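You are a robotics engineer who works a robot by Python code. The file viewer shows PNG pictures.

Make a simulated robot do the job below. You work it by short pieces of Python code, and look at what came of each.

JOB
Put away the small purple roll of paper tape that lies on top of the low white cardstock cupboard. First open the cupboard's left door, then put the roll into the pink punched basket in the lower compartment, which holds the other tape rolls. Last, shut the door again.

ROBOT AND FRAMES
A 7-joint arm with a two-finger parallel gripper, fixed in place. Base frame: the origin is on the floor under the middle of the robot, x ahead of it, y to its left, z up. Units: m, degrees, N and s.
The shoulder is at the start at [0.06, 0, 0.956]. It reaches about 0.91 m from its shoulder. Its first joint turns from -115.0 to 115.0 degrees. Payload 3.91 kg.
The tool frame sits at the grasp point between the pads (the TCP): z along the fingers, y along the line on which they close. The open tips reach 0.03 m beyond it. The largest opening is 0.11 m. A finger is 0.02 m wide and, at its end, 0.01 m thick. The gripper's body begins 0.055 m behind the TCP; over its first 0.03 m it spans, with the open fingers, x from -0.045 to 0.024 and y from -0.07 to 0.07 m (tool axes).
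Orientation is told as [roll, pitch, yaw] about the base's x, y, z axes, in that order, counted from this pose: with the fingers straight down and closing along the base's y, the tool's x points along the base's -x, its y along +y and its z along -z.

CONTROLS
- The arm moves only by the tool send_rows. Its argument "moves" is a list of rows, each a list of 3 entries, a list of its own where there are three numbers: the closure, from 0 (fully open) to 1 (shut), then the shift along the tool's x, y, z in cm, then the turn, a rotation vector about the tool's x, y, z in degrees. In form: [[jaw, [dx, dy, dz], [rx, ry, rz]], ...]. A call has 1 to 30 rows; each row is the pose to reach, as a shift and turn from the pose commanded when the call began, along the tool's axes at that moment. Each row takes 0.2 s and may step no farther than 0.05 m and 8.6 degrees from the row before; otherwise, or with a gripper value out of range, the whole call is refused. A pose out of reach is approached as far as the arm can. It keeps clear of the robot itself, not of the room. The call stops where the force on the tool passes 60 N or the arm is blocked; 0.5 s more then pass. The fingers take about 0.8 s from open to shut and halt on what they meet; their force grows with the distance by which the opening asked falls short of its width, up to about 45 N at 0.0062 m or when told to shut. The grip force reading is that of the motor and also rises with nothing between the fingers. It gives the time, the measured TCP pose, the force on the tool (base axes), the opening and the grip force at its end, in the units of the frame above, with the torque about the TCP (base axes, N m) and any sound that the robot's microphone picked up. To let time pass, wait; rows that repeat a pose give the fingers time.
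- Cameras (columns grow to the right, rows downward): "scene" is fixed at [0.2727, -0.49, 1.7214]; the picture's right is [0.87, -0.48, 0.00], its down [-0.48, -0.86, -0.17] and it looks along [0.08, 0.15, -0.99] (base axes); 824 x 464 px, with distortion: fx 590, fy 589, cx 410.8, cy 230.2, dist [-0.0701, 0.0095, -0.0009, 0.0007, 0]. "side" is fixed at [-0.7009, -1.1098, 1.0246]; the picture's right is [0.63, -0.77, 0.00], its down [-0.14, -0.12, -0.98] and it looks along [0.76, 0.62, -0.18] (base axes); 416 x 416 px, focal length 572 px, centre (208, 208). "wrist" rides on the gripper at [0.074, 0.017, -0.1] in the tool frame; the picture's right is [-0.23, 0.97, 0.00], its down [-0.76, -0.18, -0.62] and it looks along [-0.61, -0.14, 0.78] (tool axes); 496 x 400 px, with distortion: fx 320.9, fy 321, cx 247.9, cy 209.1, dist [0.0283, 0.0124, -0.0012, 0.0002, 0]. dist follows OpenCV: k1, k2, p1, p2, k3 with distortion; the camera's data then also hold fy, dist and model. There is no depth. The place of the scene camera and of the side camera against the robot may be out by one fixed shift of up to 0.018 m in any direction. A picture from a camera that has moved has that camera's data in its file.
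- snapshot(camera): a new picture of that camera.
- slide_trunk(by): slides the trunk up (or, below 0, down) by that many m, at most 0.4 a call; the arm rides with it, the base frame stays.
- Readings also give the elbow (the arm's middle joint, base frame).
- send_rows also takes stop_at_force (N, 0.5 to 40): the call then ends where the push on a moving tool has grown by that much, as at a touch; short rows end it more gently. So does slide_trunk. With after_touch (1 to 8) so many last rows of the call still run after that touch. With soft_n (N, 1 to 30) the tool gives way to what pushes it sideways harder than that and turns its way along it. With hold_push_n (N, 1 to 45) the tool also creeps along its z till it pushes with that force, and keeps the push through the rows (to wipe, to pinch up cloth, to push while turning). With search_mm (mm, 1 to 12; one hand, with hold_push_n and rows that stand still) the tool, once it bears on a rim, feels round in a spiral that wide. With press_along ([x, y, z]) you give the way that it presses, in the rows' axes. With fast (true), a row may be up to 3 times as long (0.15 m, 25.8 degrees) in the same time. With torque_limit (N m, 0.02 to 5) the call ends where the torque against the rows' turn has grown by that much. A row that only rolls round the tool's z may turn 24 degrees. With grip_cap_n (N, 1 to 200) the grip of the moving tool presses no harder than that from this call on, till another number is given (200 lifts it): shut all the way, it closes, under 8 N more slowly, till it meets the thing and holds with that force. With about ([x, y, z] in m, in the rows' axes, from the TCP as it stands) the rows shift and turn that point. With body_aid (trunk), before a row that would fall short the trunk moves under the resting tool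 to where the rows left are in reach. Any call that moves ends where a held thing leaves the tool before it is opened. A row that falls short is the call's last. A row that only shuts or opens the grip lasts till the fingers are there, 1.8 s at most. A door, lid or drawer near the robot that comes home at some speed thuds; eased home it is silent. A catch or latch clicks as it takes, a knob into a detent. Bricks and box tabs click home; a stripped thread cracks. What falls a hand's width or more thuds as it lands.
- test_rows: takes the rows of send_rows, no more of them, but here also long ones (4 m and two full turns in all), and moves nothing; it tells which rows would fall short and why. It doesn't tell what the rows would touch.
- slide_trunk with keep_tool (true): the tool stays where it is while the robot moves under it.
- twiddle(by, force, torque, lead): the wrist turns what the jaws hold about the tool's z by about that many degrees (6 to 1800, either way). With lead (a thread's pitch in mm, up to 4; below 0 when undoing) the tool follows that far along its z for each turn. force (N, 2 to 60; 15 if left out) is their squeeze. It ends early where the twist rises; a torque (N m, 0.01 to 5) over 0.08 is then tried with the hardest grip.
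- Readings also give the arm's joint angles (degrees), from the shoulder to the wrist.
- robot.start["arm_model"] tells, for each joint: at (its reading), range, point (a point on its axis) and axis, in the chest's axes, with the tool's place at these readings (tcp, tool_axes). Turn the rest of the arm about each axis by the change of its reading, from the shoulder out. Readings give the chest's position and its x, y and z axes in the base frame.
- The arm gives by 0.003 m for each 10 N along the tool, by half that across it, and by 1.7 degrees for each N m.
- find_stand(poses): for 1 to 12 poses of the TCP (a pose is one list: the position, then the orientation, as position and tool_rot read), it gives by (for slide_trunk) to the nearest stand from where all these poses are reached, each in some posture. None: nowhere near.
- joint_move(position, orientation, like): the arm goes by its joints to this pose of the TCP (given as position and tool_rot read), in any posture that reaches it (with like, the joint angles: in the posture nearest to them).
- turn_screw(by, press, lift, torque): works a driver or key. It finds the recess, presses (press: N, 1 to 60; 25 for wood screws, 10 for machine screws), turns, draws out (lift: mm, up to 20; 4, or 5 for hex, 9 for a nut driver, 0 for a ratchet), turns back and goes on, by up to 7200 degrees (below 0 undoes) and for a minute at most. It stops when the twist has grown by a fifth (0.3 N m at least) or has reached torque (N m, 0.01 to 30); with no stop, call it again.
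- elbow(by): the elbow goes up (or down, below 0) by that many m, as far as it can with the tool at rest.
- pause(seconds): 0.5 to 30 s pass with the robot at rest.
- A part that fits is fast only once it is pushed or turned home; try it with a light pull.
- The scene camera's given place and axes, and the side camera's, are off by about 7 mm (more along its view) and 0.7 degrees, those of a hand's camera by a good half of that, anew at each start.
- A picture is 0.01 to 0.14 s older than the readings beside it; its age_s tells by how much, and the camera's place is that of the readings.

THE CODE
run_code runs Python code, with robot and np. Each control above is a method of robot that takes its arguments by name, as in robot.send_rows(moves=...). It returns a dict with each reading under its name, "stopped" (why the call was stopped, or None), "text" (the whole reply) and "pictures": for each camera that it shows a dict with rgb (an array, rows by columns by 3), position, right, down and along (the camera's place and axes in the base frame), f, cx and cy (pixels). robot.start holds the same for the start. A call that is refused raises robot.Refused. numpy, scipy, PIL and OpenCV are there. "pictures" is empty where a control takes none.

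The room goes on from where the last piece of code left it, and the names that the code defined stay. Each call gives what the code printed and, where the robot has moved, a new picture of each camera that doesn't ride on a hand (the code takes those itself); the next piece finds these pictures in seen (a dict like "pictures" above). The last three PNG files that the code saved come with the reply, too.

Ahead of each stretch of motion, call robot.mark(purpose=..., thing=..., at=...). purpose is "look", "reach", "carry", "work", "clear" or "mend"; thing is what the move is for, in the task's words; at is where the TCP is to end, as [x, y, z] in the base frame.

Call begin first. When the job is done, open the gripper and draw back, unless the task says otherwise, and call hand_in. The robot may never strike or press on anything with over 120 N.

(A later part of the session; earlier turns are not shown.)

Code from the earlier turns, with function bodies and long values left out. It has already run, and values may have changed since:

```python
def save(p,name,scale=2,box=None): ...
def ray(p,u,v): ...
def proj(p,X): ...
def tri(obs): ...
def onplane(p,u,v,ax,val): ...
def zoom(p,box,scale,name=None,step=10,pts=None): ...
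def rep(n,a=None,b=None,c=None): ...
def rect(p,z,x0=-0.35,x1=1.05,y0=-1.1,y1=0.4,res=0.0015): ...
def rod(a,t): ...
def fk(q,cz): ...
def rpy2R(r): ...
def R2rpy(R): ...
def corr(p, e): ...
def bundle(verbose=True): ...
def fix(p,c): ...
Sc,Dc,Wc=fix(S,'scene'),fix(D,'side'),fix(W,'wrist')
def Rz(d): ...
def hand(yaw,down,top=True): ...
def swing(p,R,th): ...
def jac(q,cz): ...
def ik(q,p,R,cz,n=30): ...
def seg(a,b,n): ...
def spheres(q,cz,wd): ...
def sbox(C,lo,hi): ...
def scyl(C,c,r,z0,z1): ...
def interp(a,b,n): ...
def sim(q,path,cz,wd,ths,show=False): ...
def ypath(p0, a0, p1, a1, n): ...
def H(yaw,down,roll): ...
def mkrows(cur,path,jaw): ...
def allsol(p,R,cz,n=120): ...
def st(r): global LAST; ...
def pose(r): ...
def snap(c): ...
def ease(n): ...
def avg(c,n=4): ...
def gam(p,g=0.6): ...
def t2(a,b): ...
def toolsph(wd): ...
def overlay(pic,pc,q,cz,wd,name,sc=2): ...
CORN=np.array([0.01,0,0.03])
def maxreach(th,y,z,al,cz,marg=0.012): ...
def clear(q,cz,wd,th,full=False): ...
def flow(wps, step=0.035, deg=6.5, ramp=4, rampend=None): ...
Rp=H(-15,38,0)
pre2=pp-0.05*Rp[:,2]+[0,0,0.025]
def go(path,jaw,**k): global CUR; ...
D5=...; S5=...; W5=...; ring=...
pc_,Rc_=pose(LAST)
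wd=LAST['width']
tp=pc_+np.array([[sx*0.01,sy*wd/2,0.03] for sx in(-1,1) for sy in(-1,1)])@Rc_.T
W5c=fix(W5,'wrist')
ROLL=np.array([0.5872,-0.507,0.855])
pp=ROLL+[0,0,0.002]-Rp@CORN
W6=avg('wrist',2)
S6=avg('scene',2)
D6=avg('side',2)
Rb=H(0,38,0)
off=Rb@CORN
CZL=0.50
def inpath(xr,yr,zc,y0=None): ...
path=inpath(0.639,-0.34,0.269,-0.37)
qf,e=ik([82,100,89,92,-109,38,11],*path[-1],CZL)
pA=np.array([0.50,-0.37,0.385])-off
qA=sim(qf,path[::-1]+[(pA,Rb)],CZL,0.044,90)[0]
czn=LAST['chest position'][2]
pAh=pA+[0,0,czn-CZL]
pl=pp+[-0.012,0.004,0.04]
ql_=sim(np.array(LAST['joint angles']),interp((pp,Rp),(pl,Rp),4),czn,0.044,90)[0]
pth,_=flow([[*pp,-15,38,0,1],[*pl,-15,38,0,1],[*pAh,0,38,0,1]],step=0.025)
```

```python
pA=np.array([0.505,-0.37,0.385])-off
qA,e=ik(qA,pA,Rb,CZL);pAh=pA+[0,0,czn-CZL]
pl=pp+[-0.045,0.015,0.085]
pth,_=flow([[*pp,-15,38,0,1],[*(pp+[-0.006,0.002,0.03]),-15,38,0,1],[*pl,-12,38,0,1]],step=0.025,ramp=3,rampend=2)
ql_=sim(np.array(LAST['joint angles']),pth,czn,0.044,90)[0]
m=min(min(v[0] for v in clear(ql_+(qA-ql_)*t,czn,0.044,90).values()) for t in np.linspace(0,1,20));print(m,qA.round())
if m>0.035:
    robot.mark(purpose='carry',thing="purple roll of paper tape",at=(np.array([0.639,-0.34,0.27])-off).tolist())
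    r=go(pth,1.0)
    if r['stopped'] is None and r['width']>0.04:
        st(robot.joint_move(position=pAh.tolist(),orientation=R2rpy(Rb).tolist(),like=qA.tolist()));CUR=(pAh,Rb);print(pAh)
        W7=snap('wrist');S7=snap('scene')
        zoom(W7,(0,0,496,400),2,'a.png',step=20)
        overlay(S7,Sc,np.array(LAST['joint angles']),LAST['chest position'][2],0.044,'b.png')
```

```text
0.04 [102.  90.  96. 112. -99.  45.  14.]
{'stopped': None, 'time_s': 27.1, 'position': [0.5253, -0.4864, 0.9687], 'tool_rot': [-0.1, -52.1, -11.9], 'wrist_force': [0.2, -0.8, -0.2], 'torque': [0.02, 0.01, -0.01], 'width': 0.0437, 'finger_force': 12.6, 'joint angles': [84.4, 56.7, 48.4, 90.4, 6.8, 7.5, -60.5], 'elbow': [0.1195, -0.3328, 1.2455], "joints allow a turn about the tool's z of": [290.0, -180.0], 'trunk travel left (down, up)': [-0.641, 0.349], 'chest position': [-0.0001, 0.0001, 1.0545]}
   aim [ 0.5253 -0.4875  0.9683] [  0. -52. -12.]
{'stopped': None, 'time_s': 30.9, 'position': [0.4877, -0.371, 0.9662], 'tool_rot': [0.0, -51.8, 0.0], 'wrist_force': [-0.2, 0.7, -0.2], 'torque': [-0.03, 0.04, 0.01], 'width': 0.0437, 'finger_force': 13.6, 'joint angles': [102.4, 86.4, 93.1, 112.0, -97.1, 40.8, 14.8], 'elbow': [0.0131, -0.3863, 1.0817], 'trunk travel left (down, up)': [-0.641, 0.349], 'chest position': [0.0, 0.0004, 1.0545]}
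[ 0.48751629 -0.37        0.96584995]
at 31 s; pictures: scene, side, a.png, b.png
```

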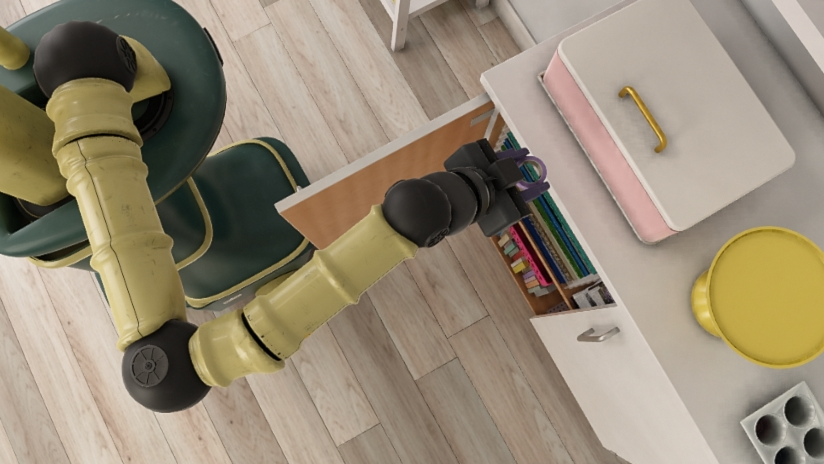

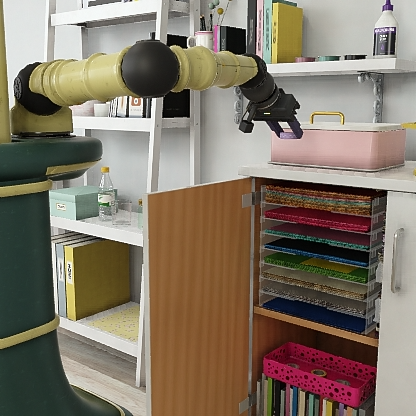

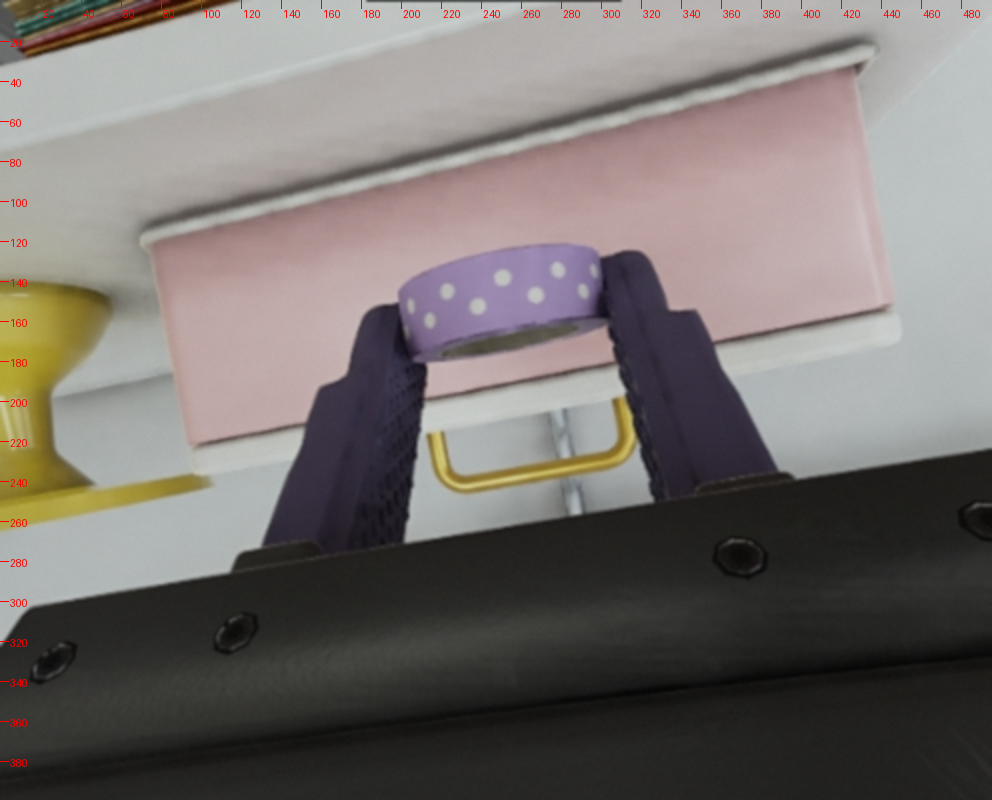

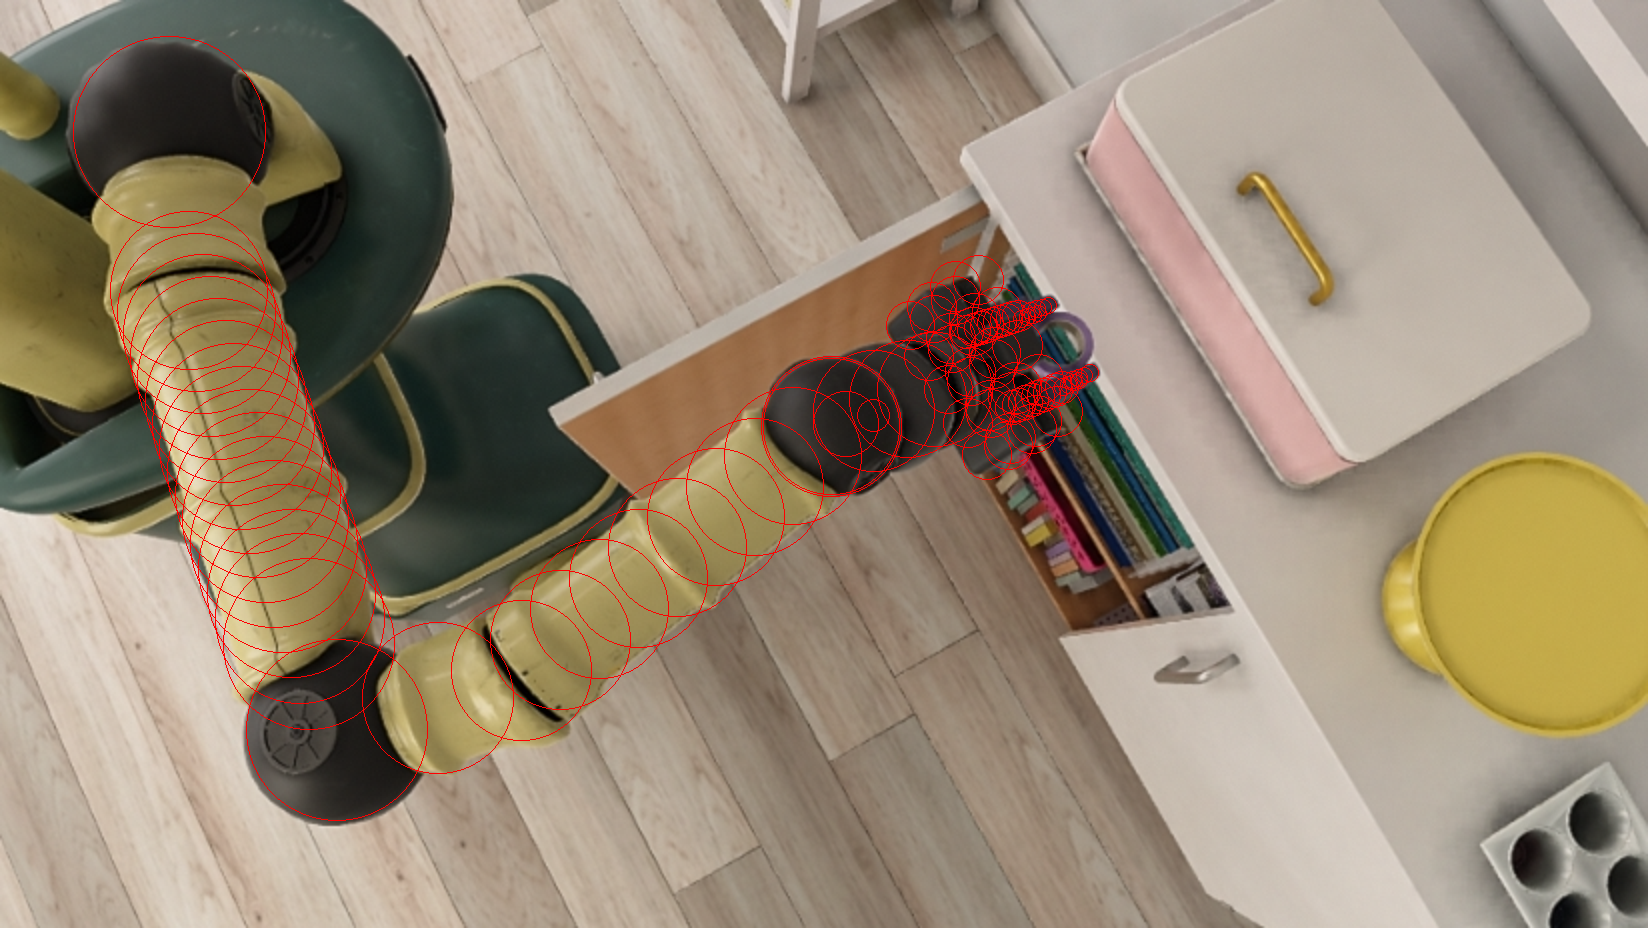

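```python
st(robot.slide_trunk(by=-0.4))
W8=snap('wrist');zoom(W8,(0,0,496,400),2,'a.png',step=20)
```

```text
{'stopped': None, 'time_s': 35.9, 'position': [0.4877, -0.3697, 0.5668], 'tool_rot': [0.0, -51.8, 0.1], 'wrist_force': [0.4, -0.1, -0.4], 'torque': [-0.03, -0.02, -0.03], 'width': 0.0437, 'finger_force': 13.9, 'joint angles': [102.5, 86.6, 93.0, 112.1, -97.3, 40.8, 14.8], 'elbow': [0.0102, -0.3869, 0.6828], 'trunk travel left (down, up)': [-0.241, 0.749], 'chest position': [0.0003, 0.0005, 0.6566]}
at 36 s; pictures: scene, side, a.png
```

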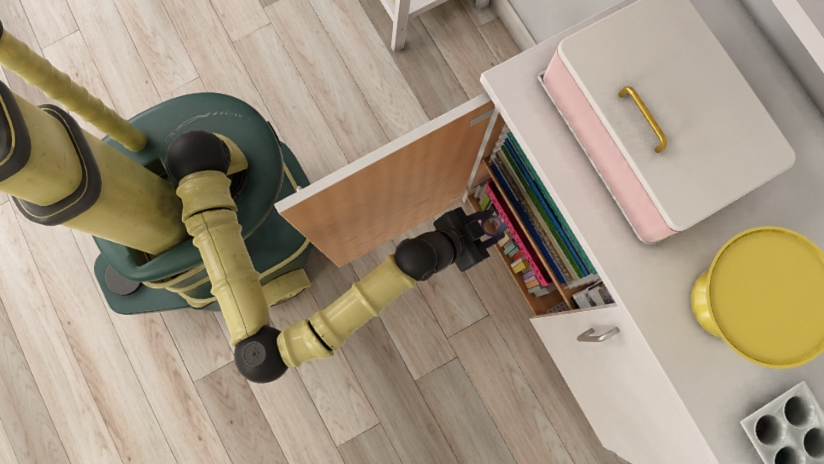

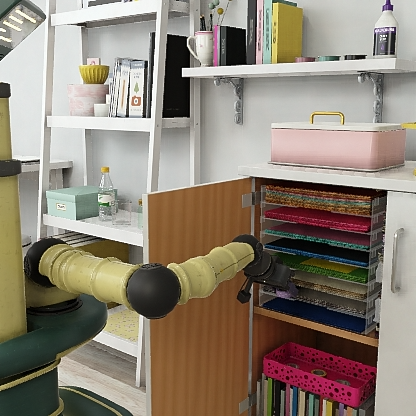

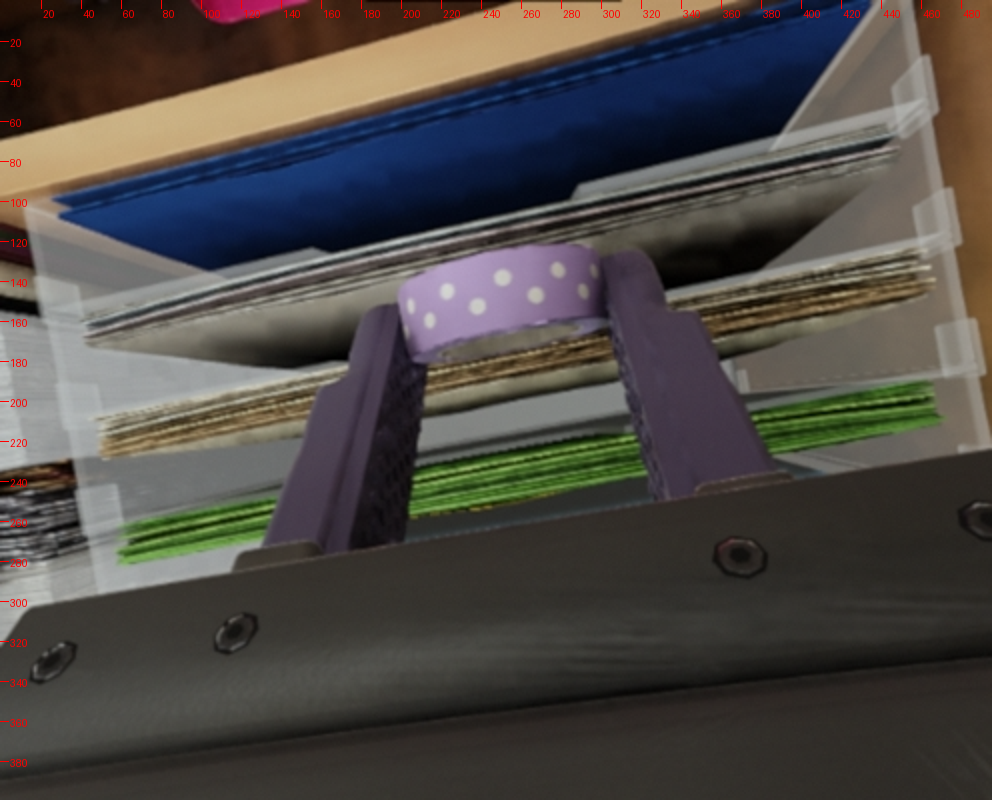

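```python
st(robot.slide_trunk(by=-0.16))
CUR=(pAh+[0,0,-0.56],Rb);print(CUR[0])
W9,S9,D9=avg('wrist'),avg('scene'),avg('side')
W9c=fix(W9,'wrist')
rimp=[[0.599,y,0.2925] for y in np.linspace(-0.243,-0.538,7)]+[[0.748,y,0.2925] for y in np.linspace(-0.243,-0.538,7)]+[[0.5835,y,z] for y in(-0.25,-0.3,-0.45,-0.5) for z in(0.427,0.4505)]+[[0.673,-0.294,0.2545],[0.673,-0.385,0.262],[0.673,-0.457,0.2545]]
zoom(gam(W9,0.7),(0,0,496,300),3,'a.png',step=20,pts=proj(W9c,rimp))
```

```text
{'stopped': None, 'time_s': 38.1, 'position': [0.4867, -0.3707, 0.4052], 'tool_rot': [0.0, -51.8, 0.0], 'wrist_force': [0.4, -0.3, -0.3], 'torque': [-0.02, -0.03, 0.02], 'width': 0.0437, 'finger_force': 13.0, 'joint angles': [102.4, 86.7, 93.4, 112.1, -97.3, 41.1, 14.9], 'elbow': [0.0133, -0.3873, 0.523], 'trunk travel left (down, up)': [-0.081, 0.909], 'chest position': [0.0006, -0.0006, 0.496]}
[ 0.48751629 -0.37        0.40584995]
at 38 s; pictures: scene, side, a.png
```

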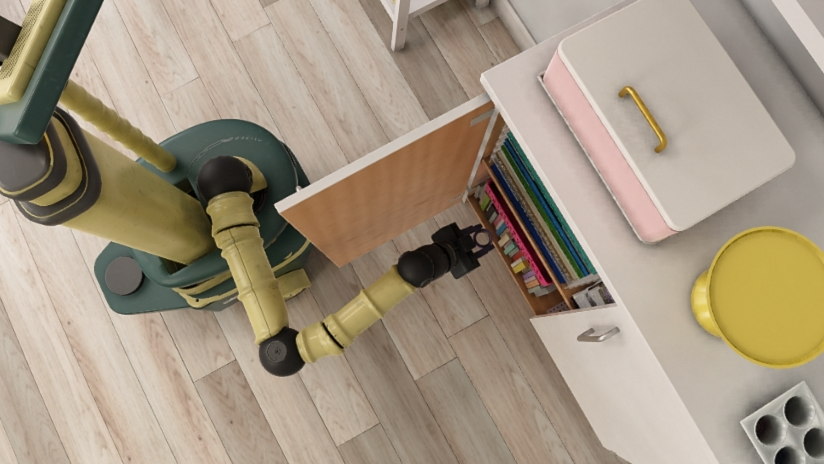

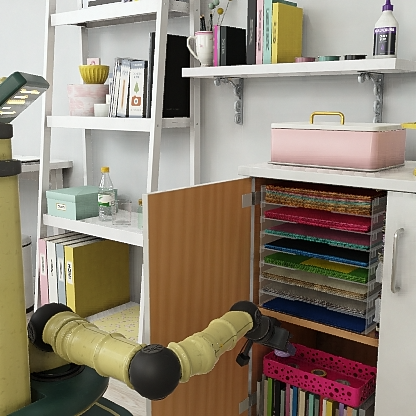

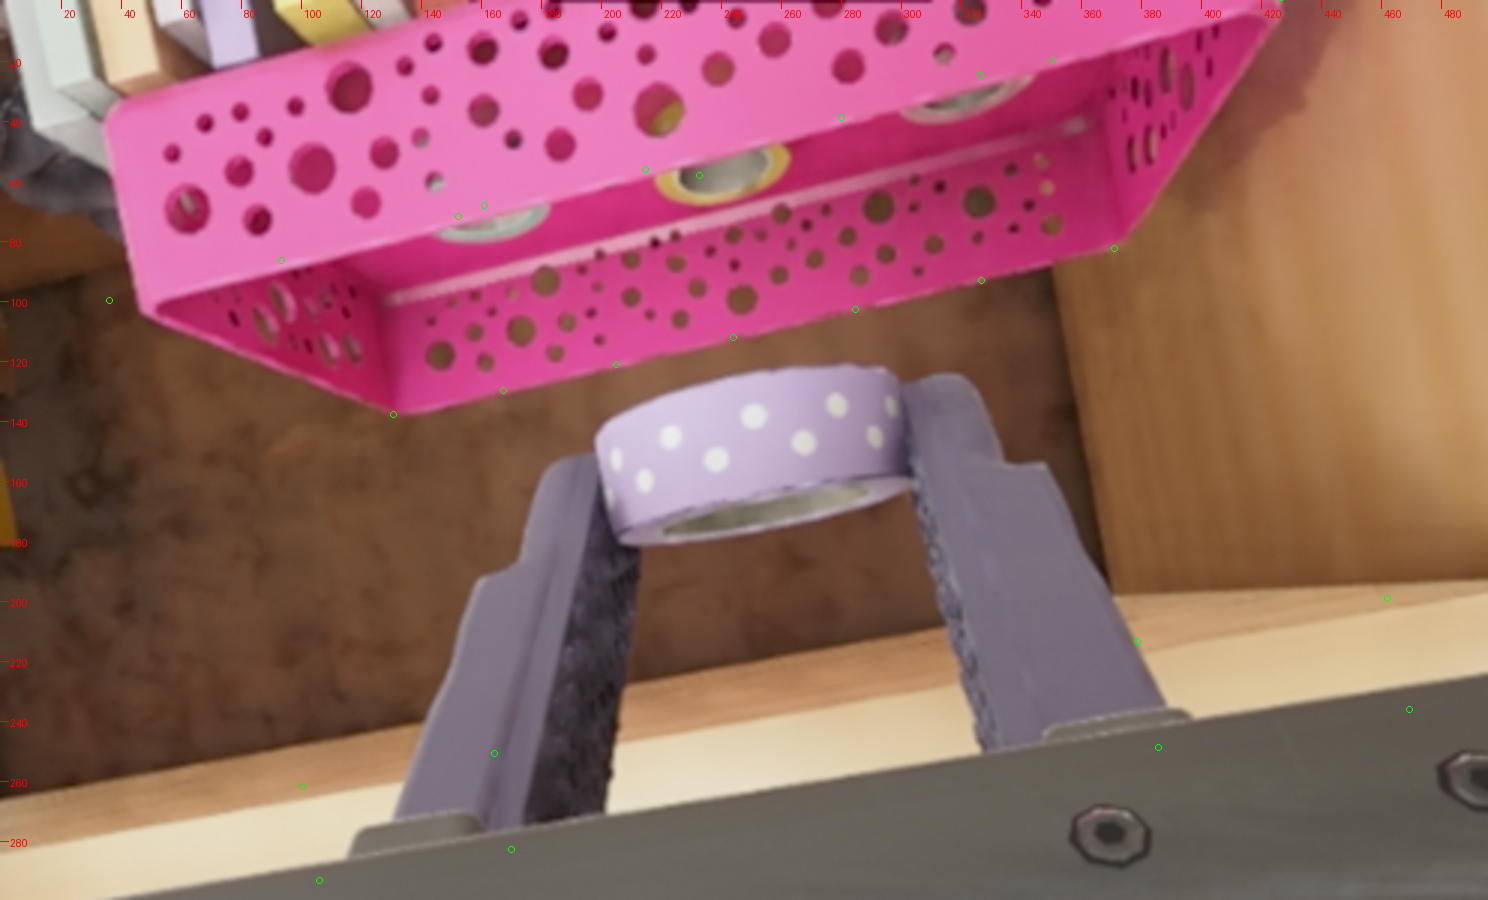

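```python
for a_,b_ in (((348.5,393.5),(62,69)),((336,389.7),(103.5,55.5)),((331,394),(115.5,28.5)),((305.5,376.5),(219,36)),((318.5,372),(240,56))):
    print(tri([(Dc,*a_),(W9c,*b_)]))
zy=tri([(Dc,318.5,372),(W9c,240,56)])[0][2]
print('yellow',[onplane(W9c,*uv,2,zy)[:2] for uv in((217.5,59),(263,51.5),(238,67.5))],[onplane(Dc,*uv,2,zy)[:2] for uv in((310.5,371),(326.5,373),(318,368.3))])
for z in (0.2545,zy):
    print(z,'r1',[onplane(W9c,*uv,2,z)[:2] for uv in((299,35.5),(310,40.5),(325,37.5),(338,31),(344,24.5))],[onplane(Dc,*uv,2,z)[:2] for uv in((291,362.5),(298.7,366.5))])
    print(z,'r3',[onplane(W9c,*uv,2,z)[:2] for uv in((144,76.5),(158,80),(172,77),(183,69))],[onplane(Dc,*uv,2,z)[:2] for uv in((341,378.5),(349.8,383.5))])
print('rim',[onplane(W9c,*uv,0,0.599) for uv in((152,73),(280,39))])
print('shelf',[onplane(W9c,*uv,0,0.5835) for uv in((100,267),(440,207))])
```

```text
(array([ 0.6007, -0.5129,  0.2716]), [0.0013, 0.0013])
(array([ 0.6008, -0.4769,  0.2696]), [0.0009, 0.0009])
(array([ 0.6008, -0.4629,  0.2523]), [0.0008, 0.0008])
(array([ 0.5996, -0.3847,  0.2781]), [0.0008, 0.0008])
(array([ 0.6861, -0.3786,  0.2556]), [0.0002, 0.0002])
yellow [array([ 0.6811, -0.4008]), array([ 0.6895, -0.3553]), array([ 0.7106, -0.3848])] [array([ 0.6766, -0.3578]), array([ 0.6948, -0.3996]), array([ 0.7057, -0.3663])]
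0.2545 r1 [array([ 0.6791, -0.3192]), array([ 0.6945, -0.3079]), array([ 0.6965, -0.2929]), array([ 0.6904, -0.2811]), array([ 0.6812, -0.2769])] [array([ 0.6902, -0.284 ]), array([ 0.6819, -0.3154])]
0.2545 r3 [array([ 0.6814, -0.4794]), array([ 0.6961, -0.4706]), array([ 0.6971, -0.455 ]), array([ 0.6859, -0.4386])] [array([ 0.6927, -0.4462]), array([ 0.6814, -0.4785])]
0.2556 r1 [array([ 0.6768, -0.3194]), array([ 0.6921, -0.3082]), array([ 0.6941, -0.2934]), array([ 0.6881, -0.2816]), array([ 0.6789, -0.2775])] [array([ 0.6882, -0.2852]), array([ 0.6799, -0.3165])]
0.2556 r3 [array([ 0.6791, -0.4785]), array([ 0.6938, -0.4697]), array([ 0.6948, -0.4543]), array([ 0.6836, -0.438 ])] [array([ 0.6907, -0.4472]), array([ 0.6794, -0.4794])]
rim [array([ 0.599 , -0.4402,  0.2934]), array([ 0.599 , -0.3415,  0.2926])]
shelf [array([ 0.5835, -0.501 ,  0.4307]), array([ 0.5835, -0.2632,  0.4296])]
at 38 s; pictures: none, as the robot has not moved
```

```python
xr,yr,zc=0.641,-0.411,0.268
c0=CUR[0]+off
cw=[c0,[0.56,-0.402,0.322],[0.605,yr,0.306]]
pin1=flow([[*(np.array(c)-off),0,38,0,1] for c in cw],step=0.018,ramp=2,rampend=3)[0]
cw2=[cw[-1],[xr-0.010,yr,0.303],[xr-0.002,yr,0.292],[xr,yr,zc]]
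pin2=flow([[*(np.array(c)-off),0,38,0,1] for c in cw2],step=0.005,ramp=1,rampend=2)[0]
qn=np.array(LAST['joint angles']);czn=LAST['chest position'][2]
print(fk(qn,czn)[0])
res=sim(qn,pin1+pin2,czn,0.044,90);print(res,len(pin1),len(pin2))
tr=robot.test_rows(moves=mkrows(CUR,pin1+pin2,1.0))['text'];print(tr)
if tr.startswith('every') and res[4]['door'][0]>=0.009:
    r=go(pin1,1.0)
    qn=np.array(LAST['joint angles']);czn=LAST['chest position'][2]
    print(fk(qn,czn)[0],clear(qn,czn,0.044,90));print(sim(qn,pin2,czn,0.044,90))
    W10,S10,D10=avg('wrist',2),avg('scene',2),avg('side',2)
    zoom(gam(W10,0.7),(0,0,496,300),2,'a.png',step=20,pts=proj(fix(W10,'wrist'),rimp))
    overlay(S10,Sc,qn,czn,0.044,'b.png')
    zoom(gam(D10),(235,290,400,416),6,'c.png')
```

```text
[ 0.48673785 -0.37008472  0.40712054]
(array([ 81.82579805,  97.34598334,  87.36985033,  81.8706154 ,
       -97.51054249,  34.39058666,   0.76390786]), np.float64(0.0002), 95, 10, {'door': (0.011, 'up'), 'shelf': (0.01, 'body'), 'bfront': (0.004, 'fin'), 'books': (0.034, 'fin'), 'trunk': (0.043, 'up')}) 10 14
every row is in reach
{'stopped': None, 'time_s': 40.5, 'position': [0.5882, -0.411, 0.3337], 'tool_rot': [0.0, -51.7, 0.1], 'wrist_force': [-0.3, 1.0, 0.0], 'torque': [-0.02, 0.0, -0.01], 'width': 0.0437, 'finger_force': 13.5, 'joint angles': [87.4, 93.2, 88.5, 89.4, -95.7, 36.8, 3.2], 'elbow': [0.1172, -0.3866, 0.472], "joints allow a turn about the tool's z of": [170.0, -170.0], 'trunk travel left (down, up)': [-0.081, 0.909], 'chest position': [0.0004, 0.0002, 0.4921]}
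   aim [ 0.5875 -0.411   0.3323] [  0. -52.   0.]
[ 0.58772964 -0.41165238  0.33214207] {'door': (0.035, 'up'), 'handle': (0.119, 'up'), 'top': (0.349, 'wr'), 'rdoor': (0.125, 'body'), 'rhandle': (0.233, 'body'), 'lside': (0.13, 'body'), 'pinkbox': (0.4, 'wr'), 'cake': (0.433, 'wr'), 'shelf': (0.024, 'body'), 'bfront': (0.015, 'fin'), 'books': (0.071, 'fin'), 'bleft': (0.133, 'fin'), 'bright': (0.091, 'fin'), 'trunk': (0.055, 'up'), 'base': (0.154, 'sh')}
(array([ 81.84076222,  96.67097923,  87.09033573,  82.01397878,
       -96.97749521,  34.22357985,   0.97304374]), np.float64(0.0001), 27, 25, {'door': (0.011, 'up'), 'shelf': (0.01, 'body'), 'bfront': (0.004, 'fin'), 'books': (0.034, 'fin'), 'trunk': (0.045, 'up')})
at 41 s; pictures: scene, side, a.png, b.png, c.png
```

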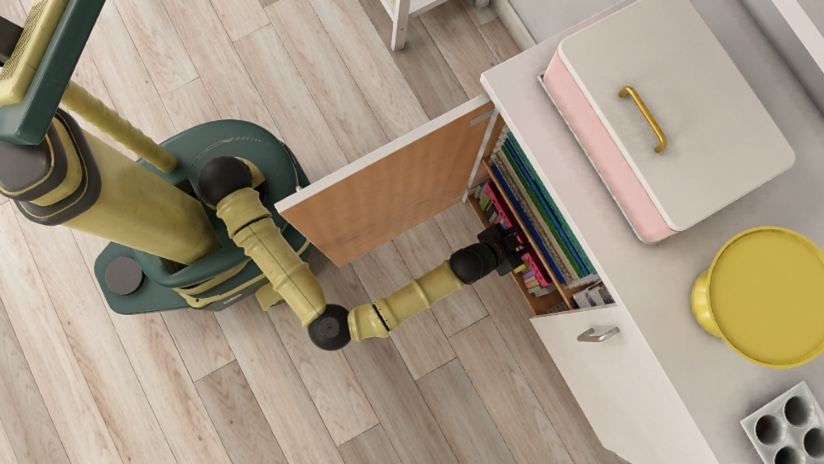

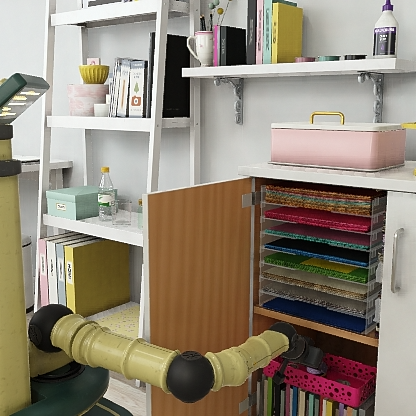

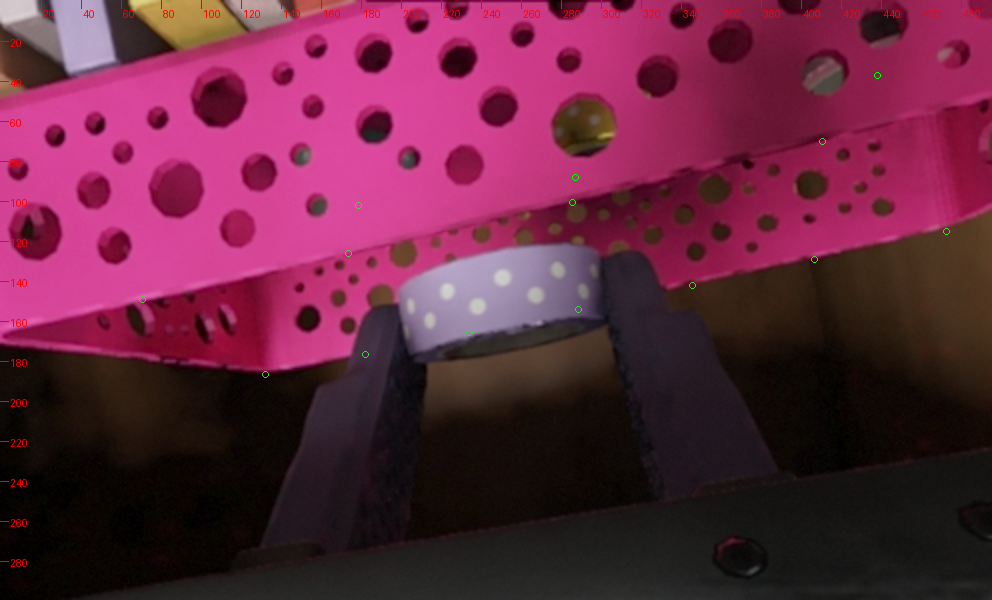

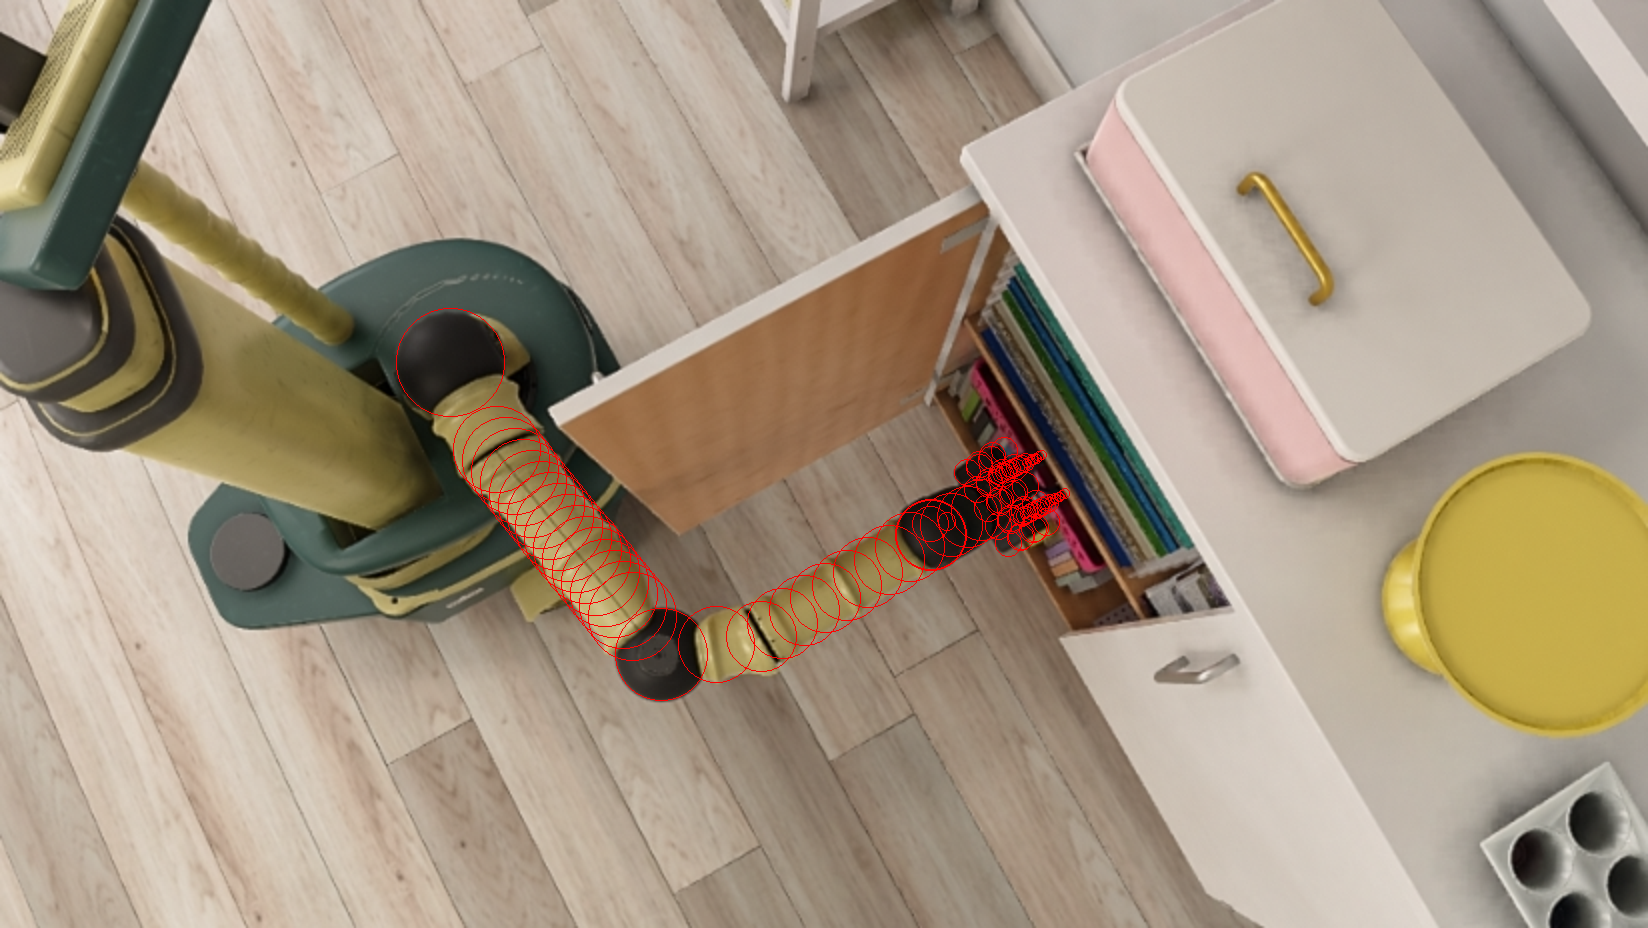

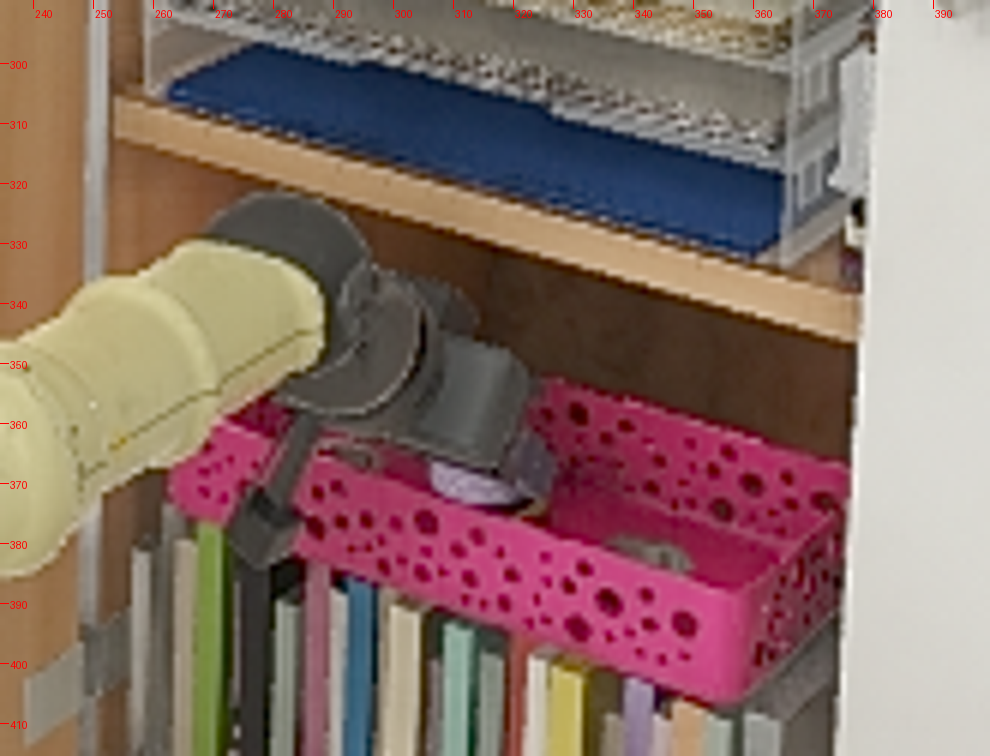

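```python
zc=0.2655
cw2=[CUR[0]+off,[xr-0.012,yr,0.300],[xr-0.003,yr,0.289],[xr,yr,zc]]
pin2=flow([[*(np.array(c)-off),0,38,0,1] for c in cw2],step=0.005,ramp=1,rampend=2)[0]
robot.mark(purpose='carry',thing="purple roll of paper tape",at=pin2[-1][0].tolist())
r=go(pin2,1.0,stop_at_force=3.5)
qn=np.array(LAST['joint angles']);czn=LAST['chest position'][2]
print(clear(qn,czn,0.044,90))
W11,S11,D11=avg('wrist',2),avg('scene',2),avg('side',2)
zoom(gam(W11,0.7),(0,0,496,300),2,'a.png',step=20,pts=proj(fix(W11,'wrist'),rimp))
zoom(gam(S11,0.8),(200,130,620,380),3,'b.png',step=20)
zoom(gam(D11),(235,290,400,416),6,'c.png')
```

```text
{'stopped': None, 'time_s': 43.6, 'position': [0.6238, -0.4109, 0.2919], 'tool_rot': [0.0, -51.8, 0.0], 'wrist_force': [0.7, -0.2, 1.8], 'torque': [-0.04, 0.02, -0.02], 'width': 0.0437, 'finger_force': 13.4, 'joint angles': [81.8, 97.0, 86.8, 81.7, -96.7, 34.0, 0.3], 'elbow': [0.1512, -0.374, 0.444], "joints allow a turn about the tool's z of": [170.0, -170.0], 'trunk travel left (down, up)': [-0.081, 0.909], 'chest position': [-0.0005, -0.0009, 0.4971]}
   aim [ 0.6235 -0.411   0.2918] [  0. -52.   0.]
{'door': (0.011, 'up'), 'handle': (0.112, 'up'), 'top': (0.376, 'wr'), 'rdoor': (0.125, 'body'), 'rhandle': (0.247, 'wr'), 'lside': (0.127, 'body'), 'pinkbox': (0.421, 'wr'), 'cake': (0.453, 'wr'), 'shelf': (0.037, 'body'), 'bfront': (0.004, 'fin'), 'books': (0.034, 'fin'), 'bleft': (0.112, 'body'), 'bright': (0.074, 'body'), 'trunk': (0.044, 'up'), 'base': (0.145, 'up')}
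at 44 s; pictures: scene, side, a.png, b.png, c.png
```

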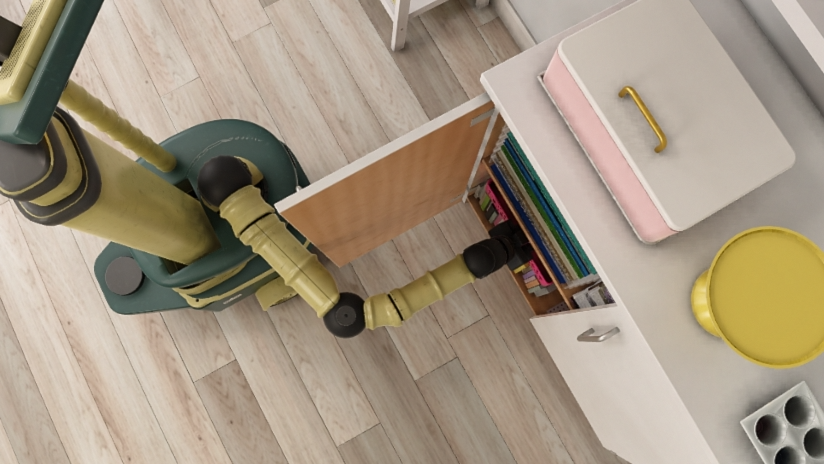

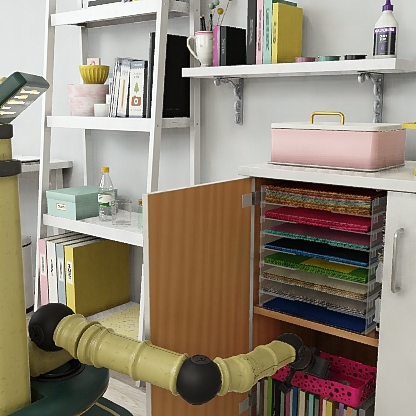

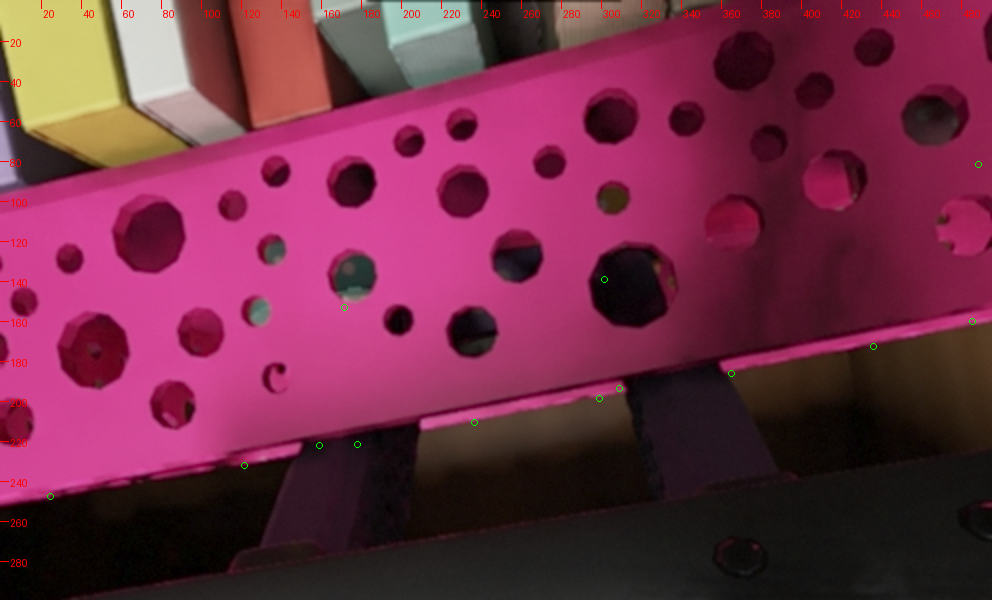

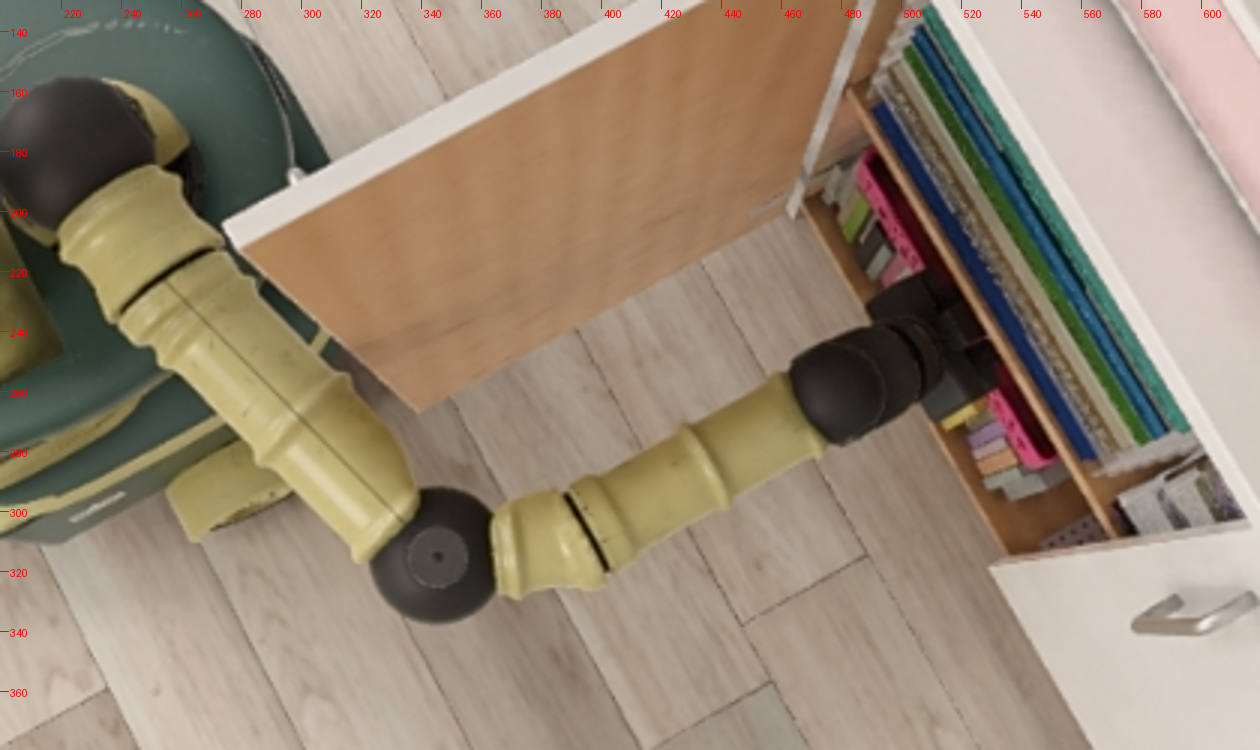

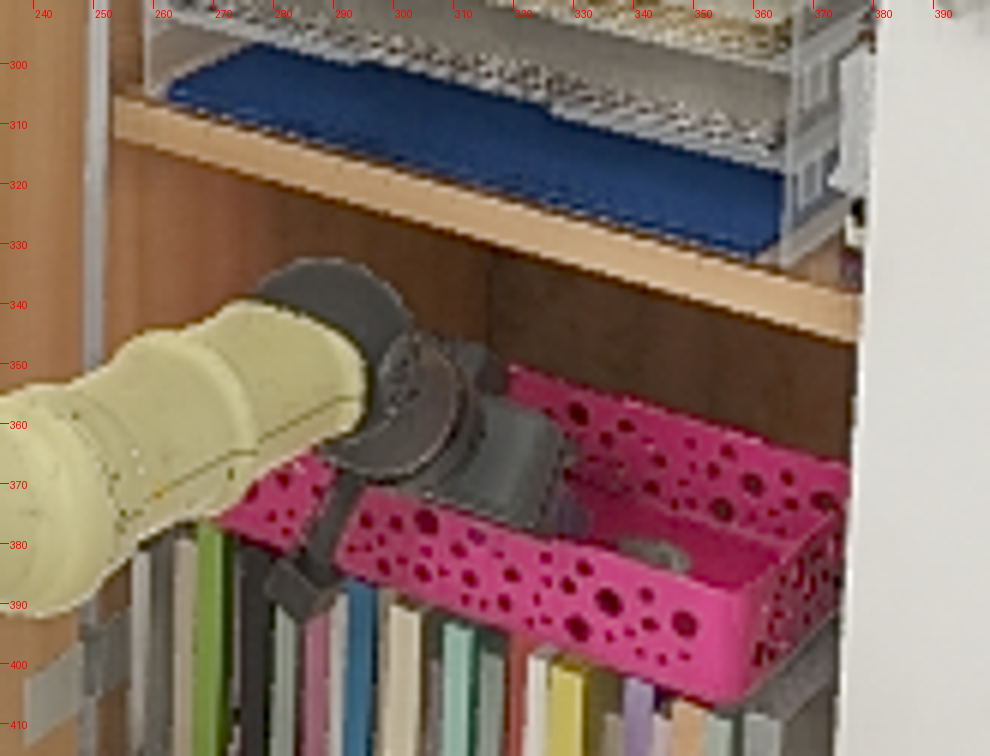

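```python
pout=np.array([0.505,-0.39,0.35])-off
robot.mark(purpose='clear',thing="purple roll of paper tape",at=pout.tolist())
r=go([CUR]*2,0.49)
W12=avg('wrist',3)
zoom(gam(W12,0.5),(100,40,380,240),4,'a.png',step=20,pts=np.r_[proj(fix(W12,'wrist'),ring([xr,yr],0.022,0.2555)),proj(fix(W12,'wrist'),ring([xr,yr],0.022,0.2405))])
zoom(gam(W11,0.5),(100,40,380,240),4,'b.png',step=20)
```

```text
{'stopped': None, 'time_s': 44.3, 'position': [0.6237, -0.411, 0.2916], 'tool_rot': [0.2, -51.8, 0.0], 'wrist_force': [-0.1, 0.1, 2.3], 'mean force': [0.33, -0.29, 0.8], 'torque': [0.01, 0.02, -0.01], 'width': 0.0563, 'finger_force': 0.1, 'joint angles': [81.8, 97.1, 86.8, 81.6, -96.6, 34.0, 0.2], 'elbow': [0.1512, -0.374, 0.444], "joints allow a turn about the tool's z of": [170.0, -170.0], 'trunk travel left (down, up)': [-0.081, 0.909], 'chest position': [-0.0005, -0.0009, 0.4971]}
   aim [ 0.6235 -0.411   0.2918] [  0. -52.   0.]
at 44 s; pictures: scene, side, a.png, b.png
```

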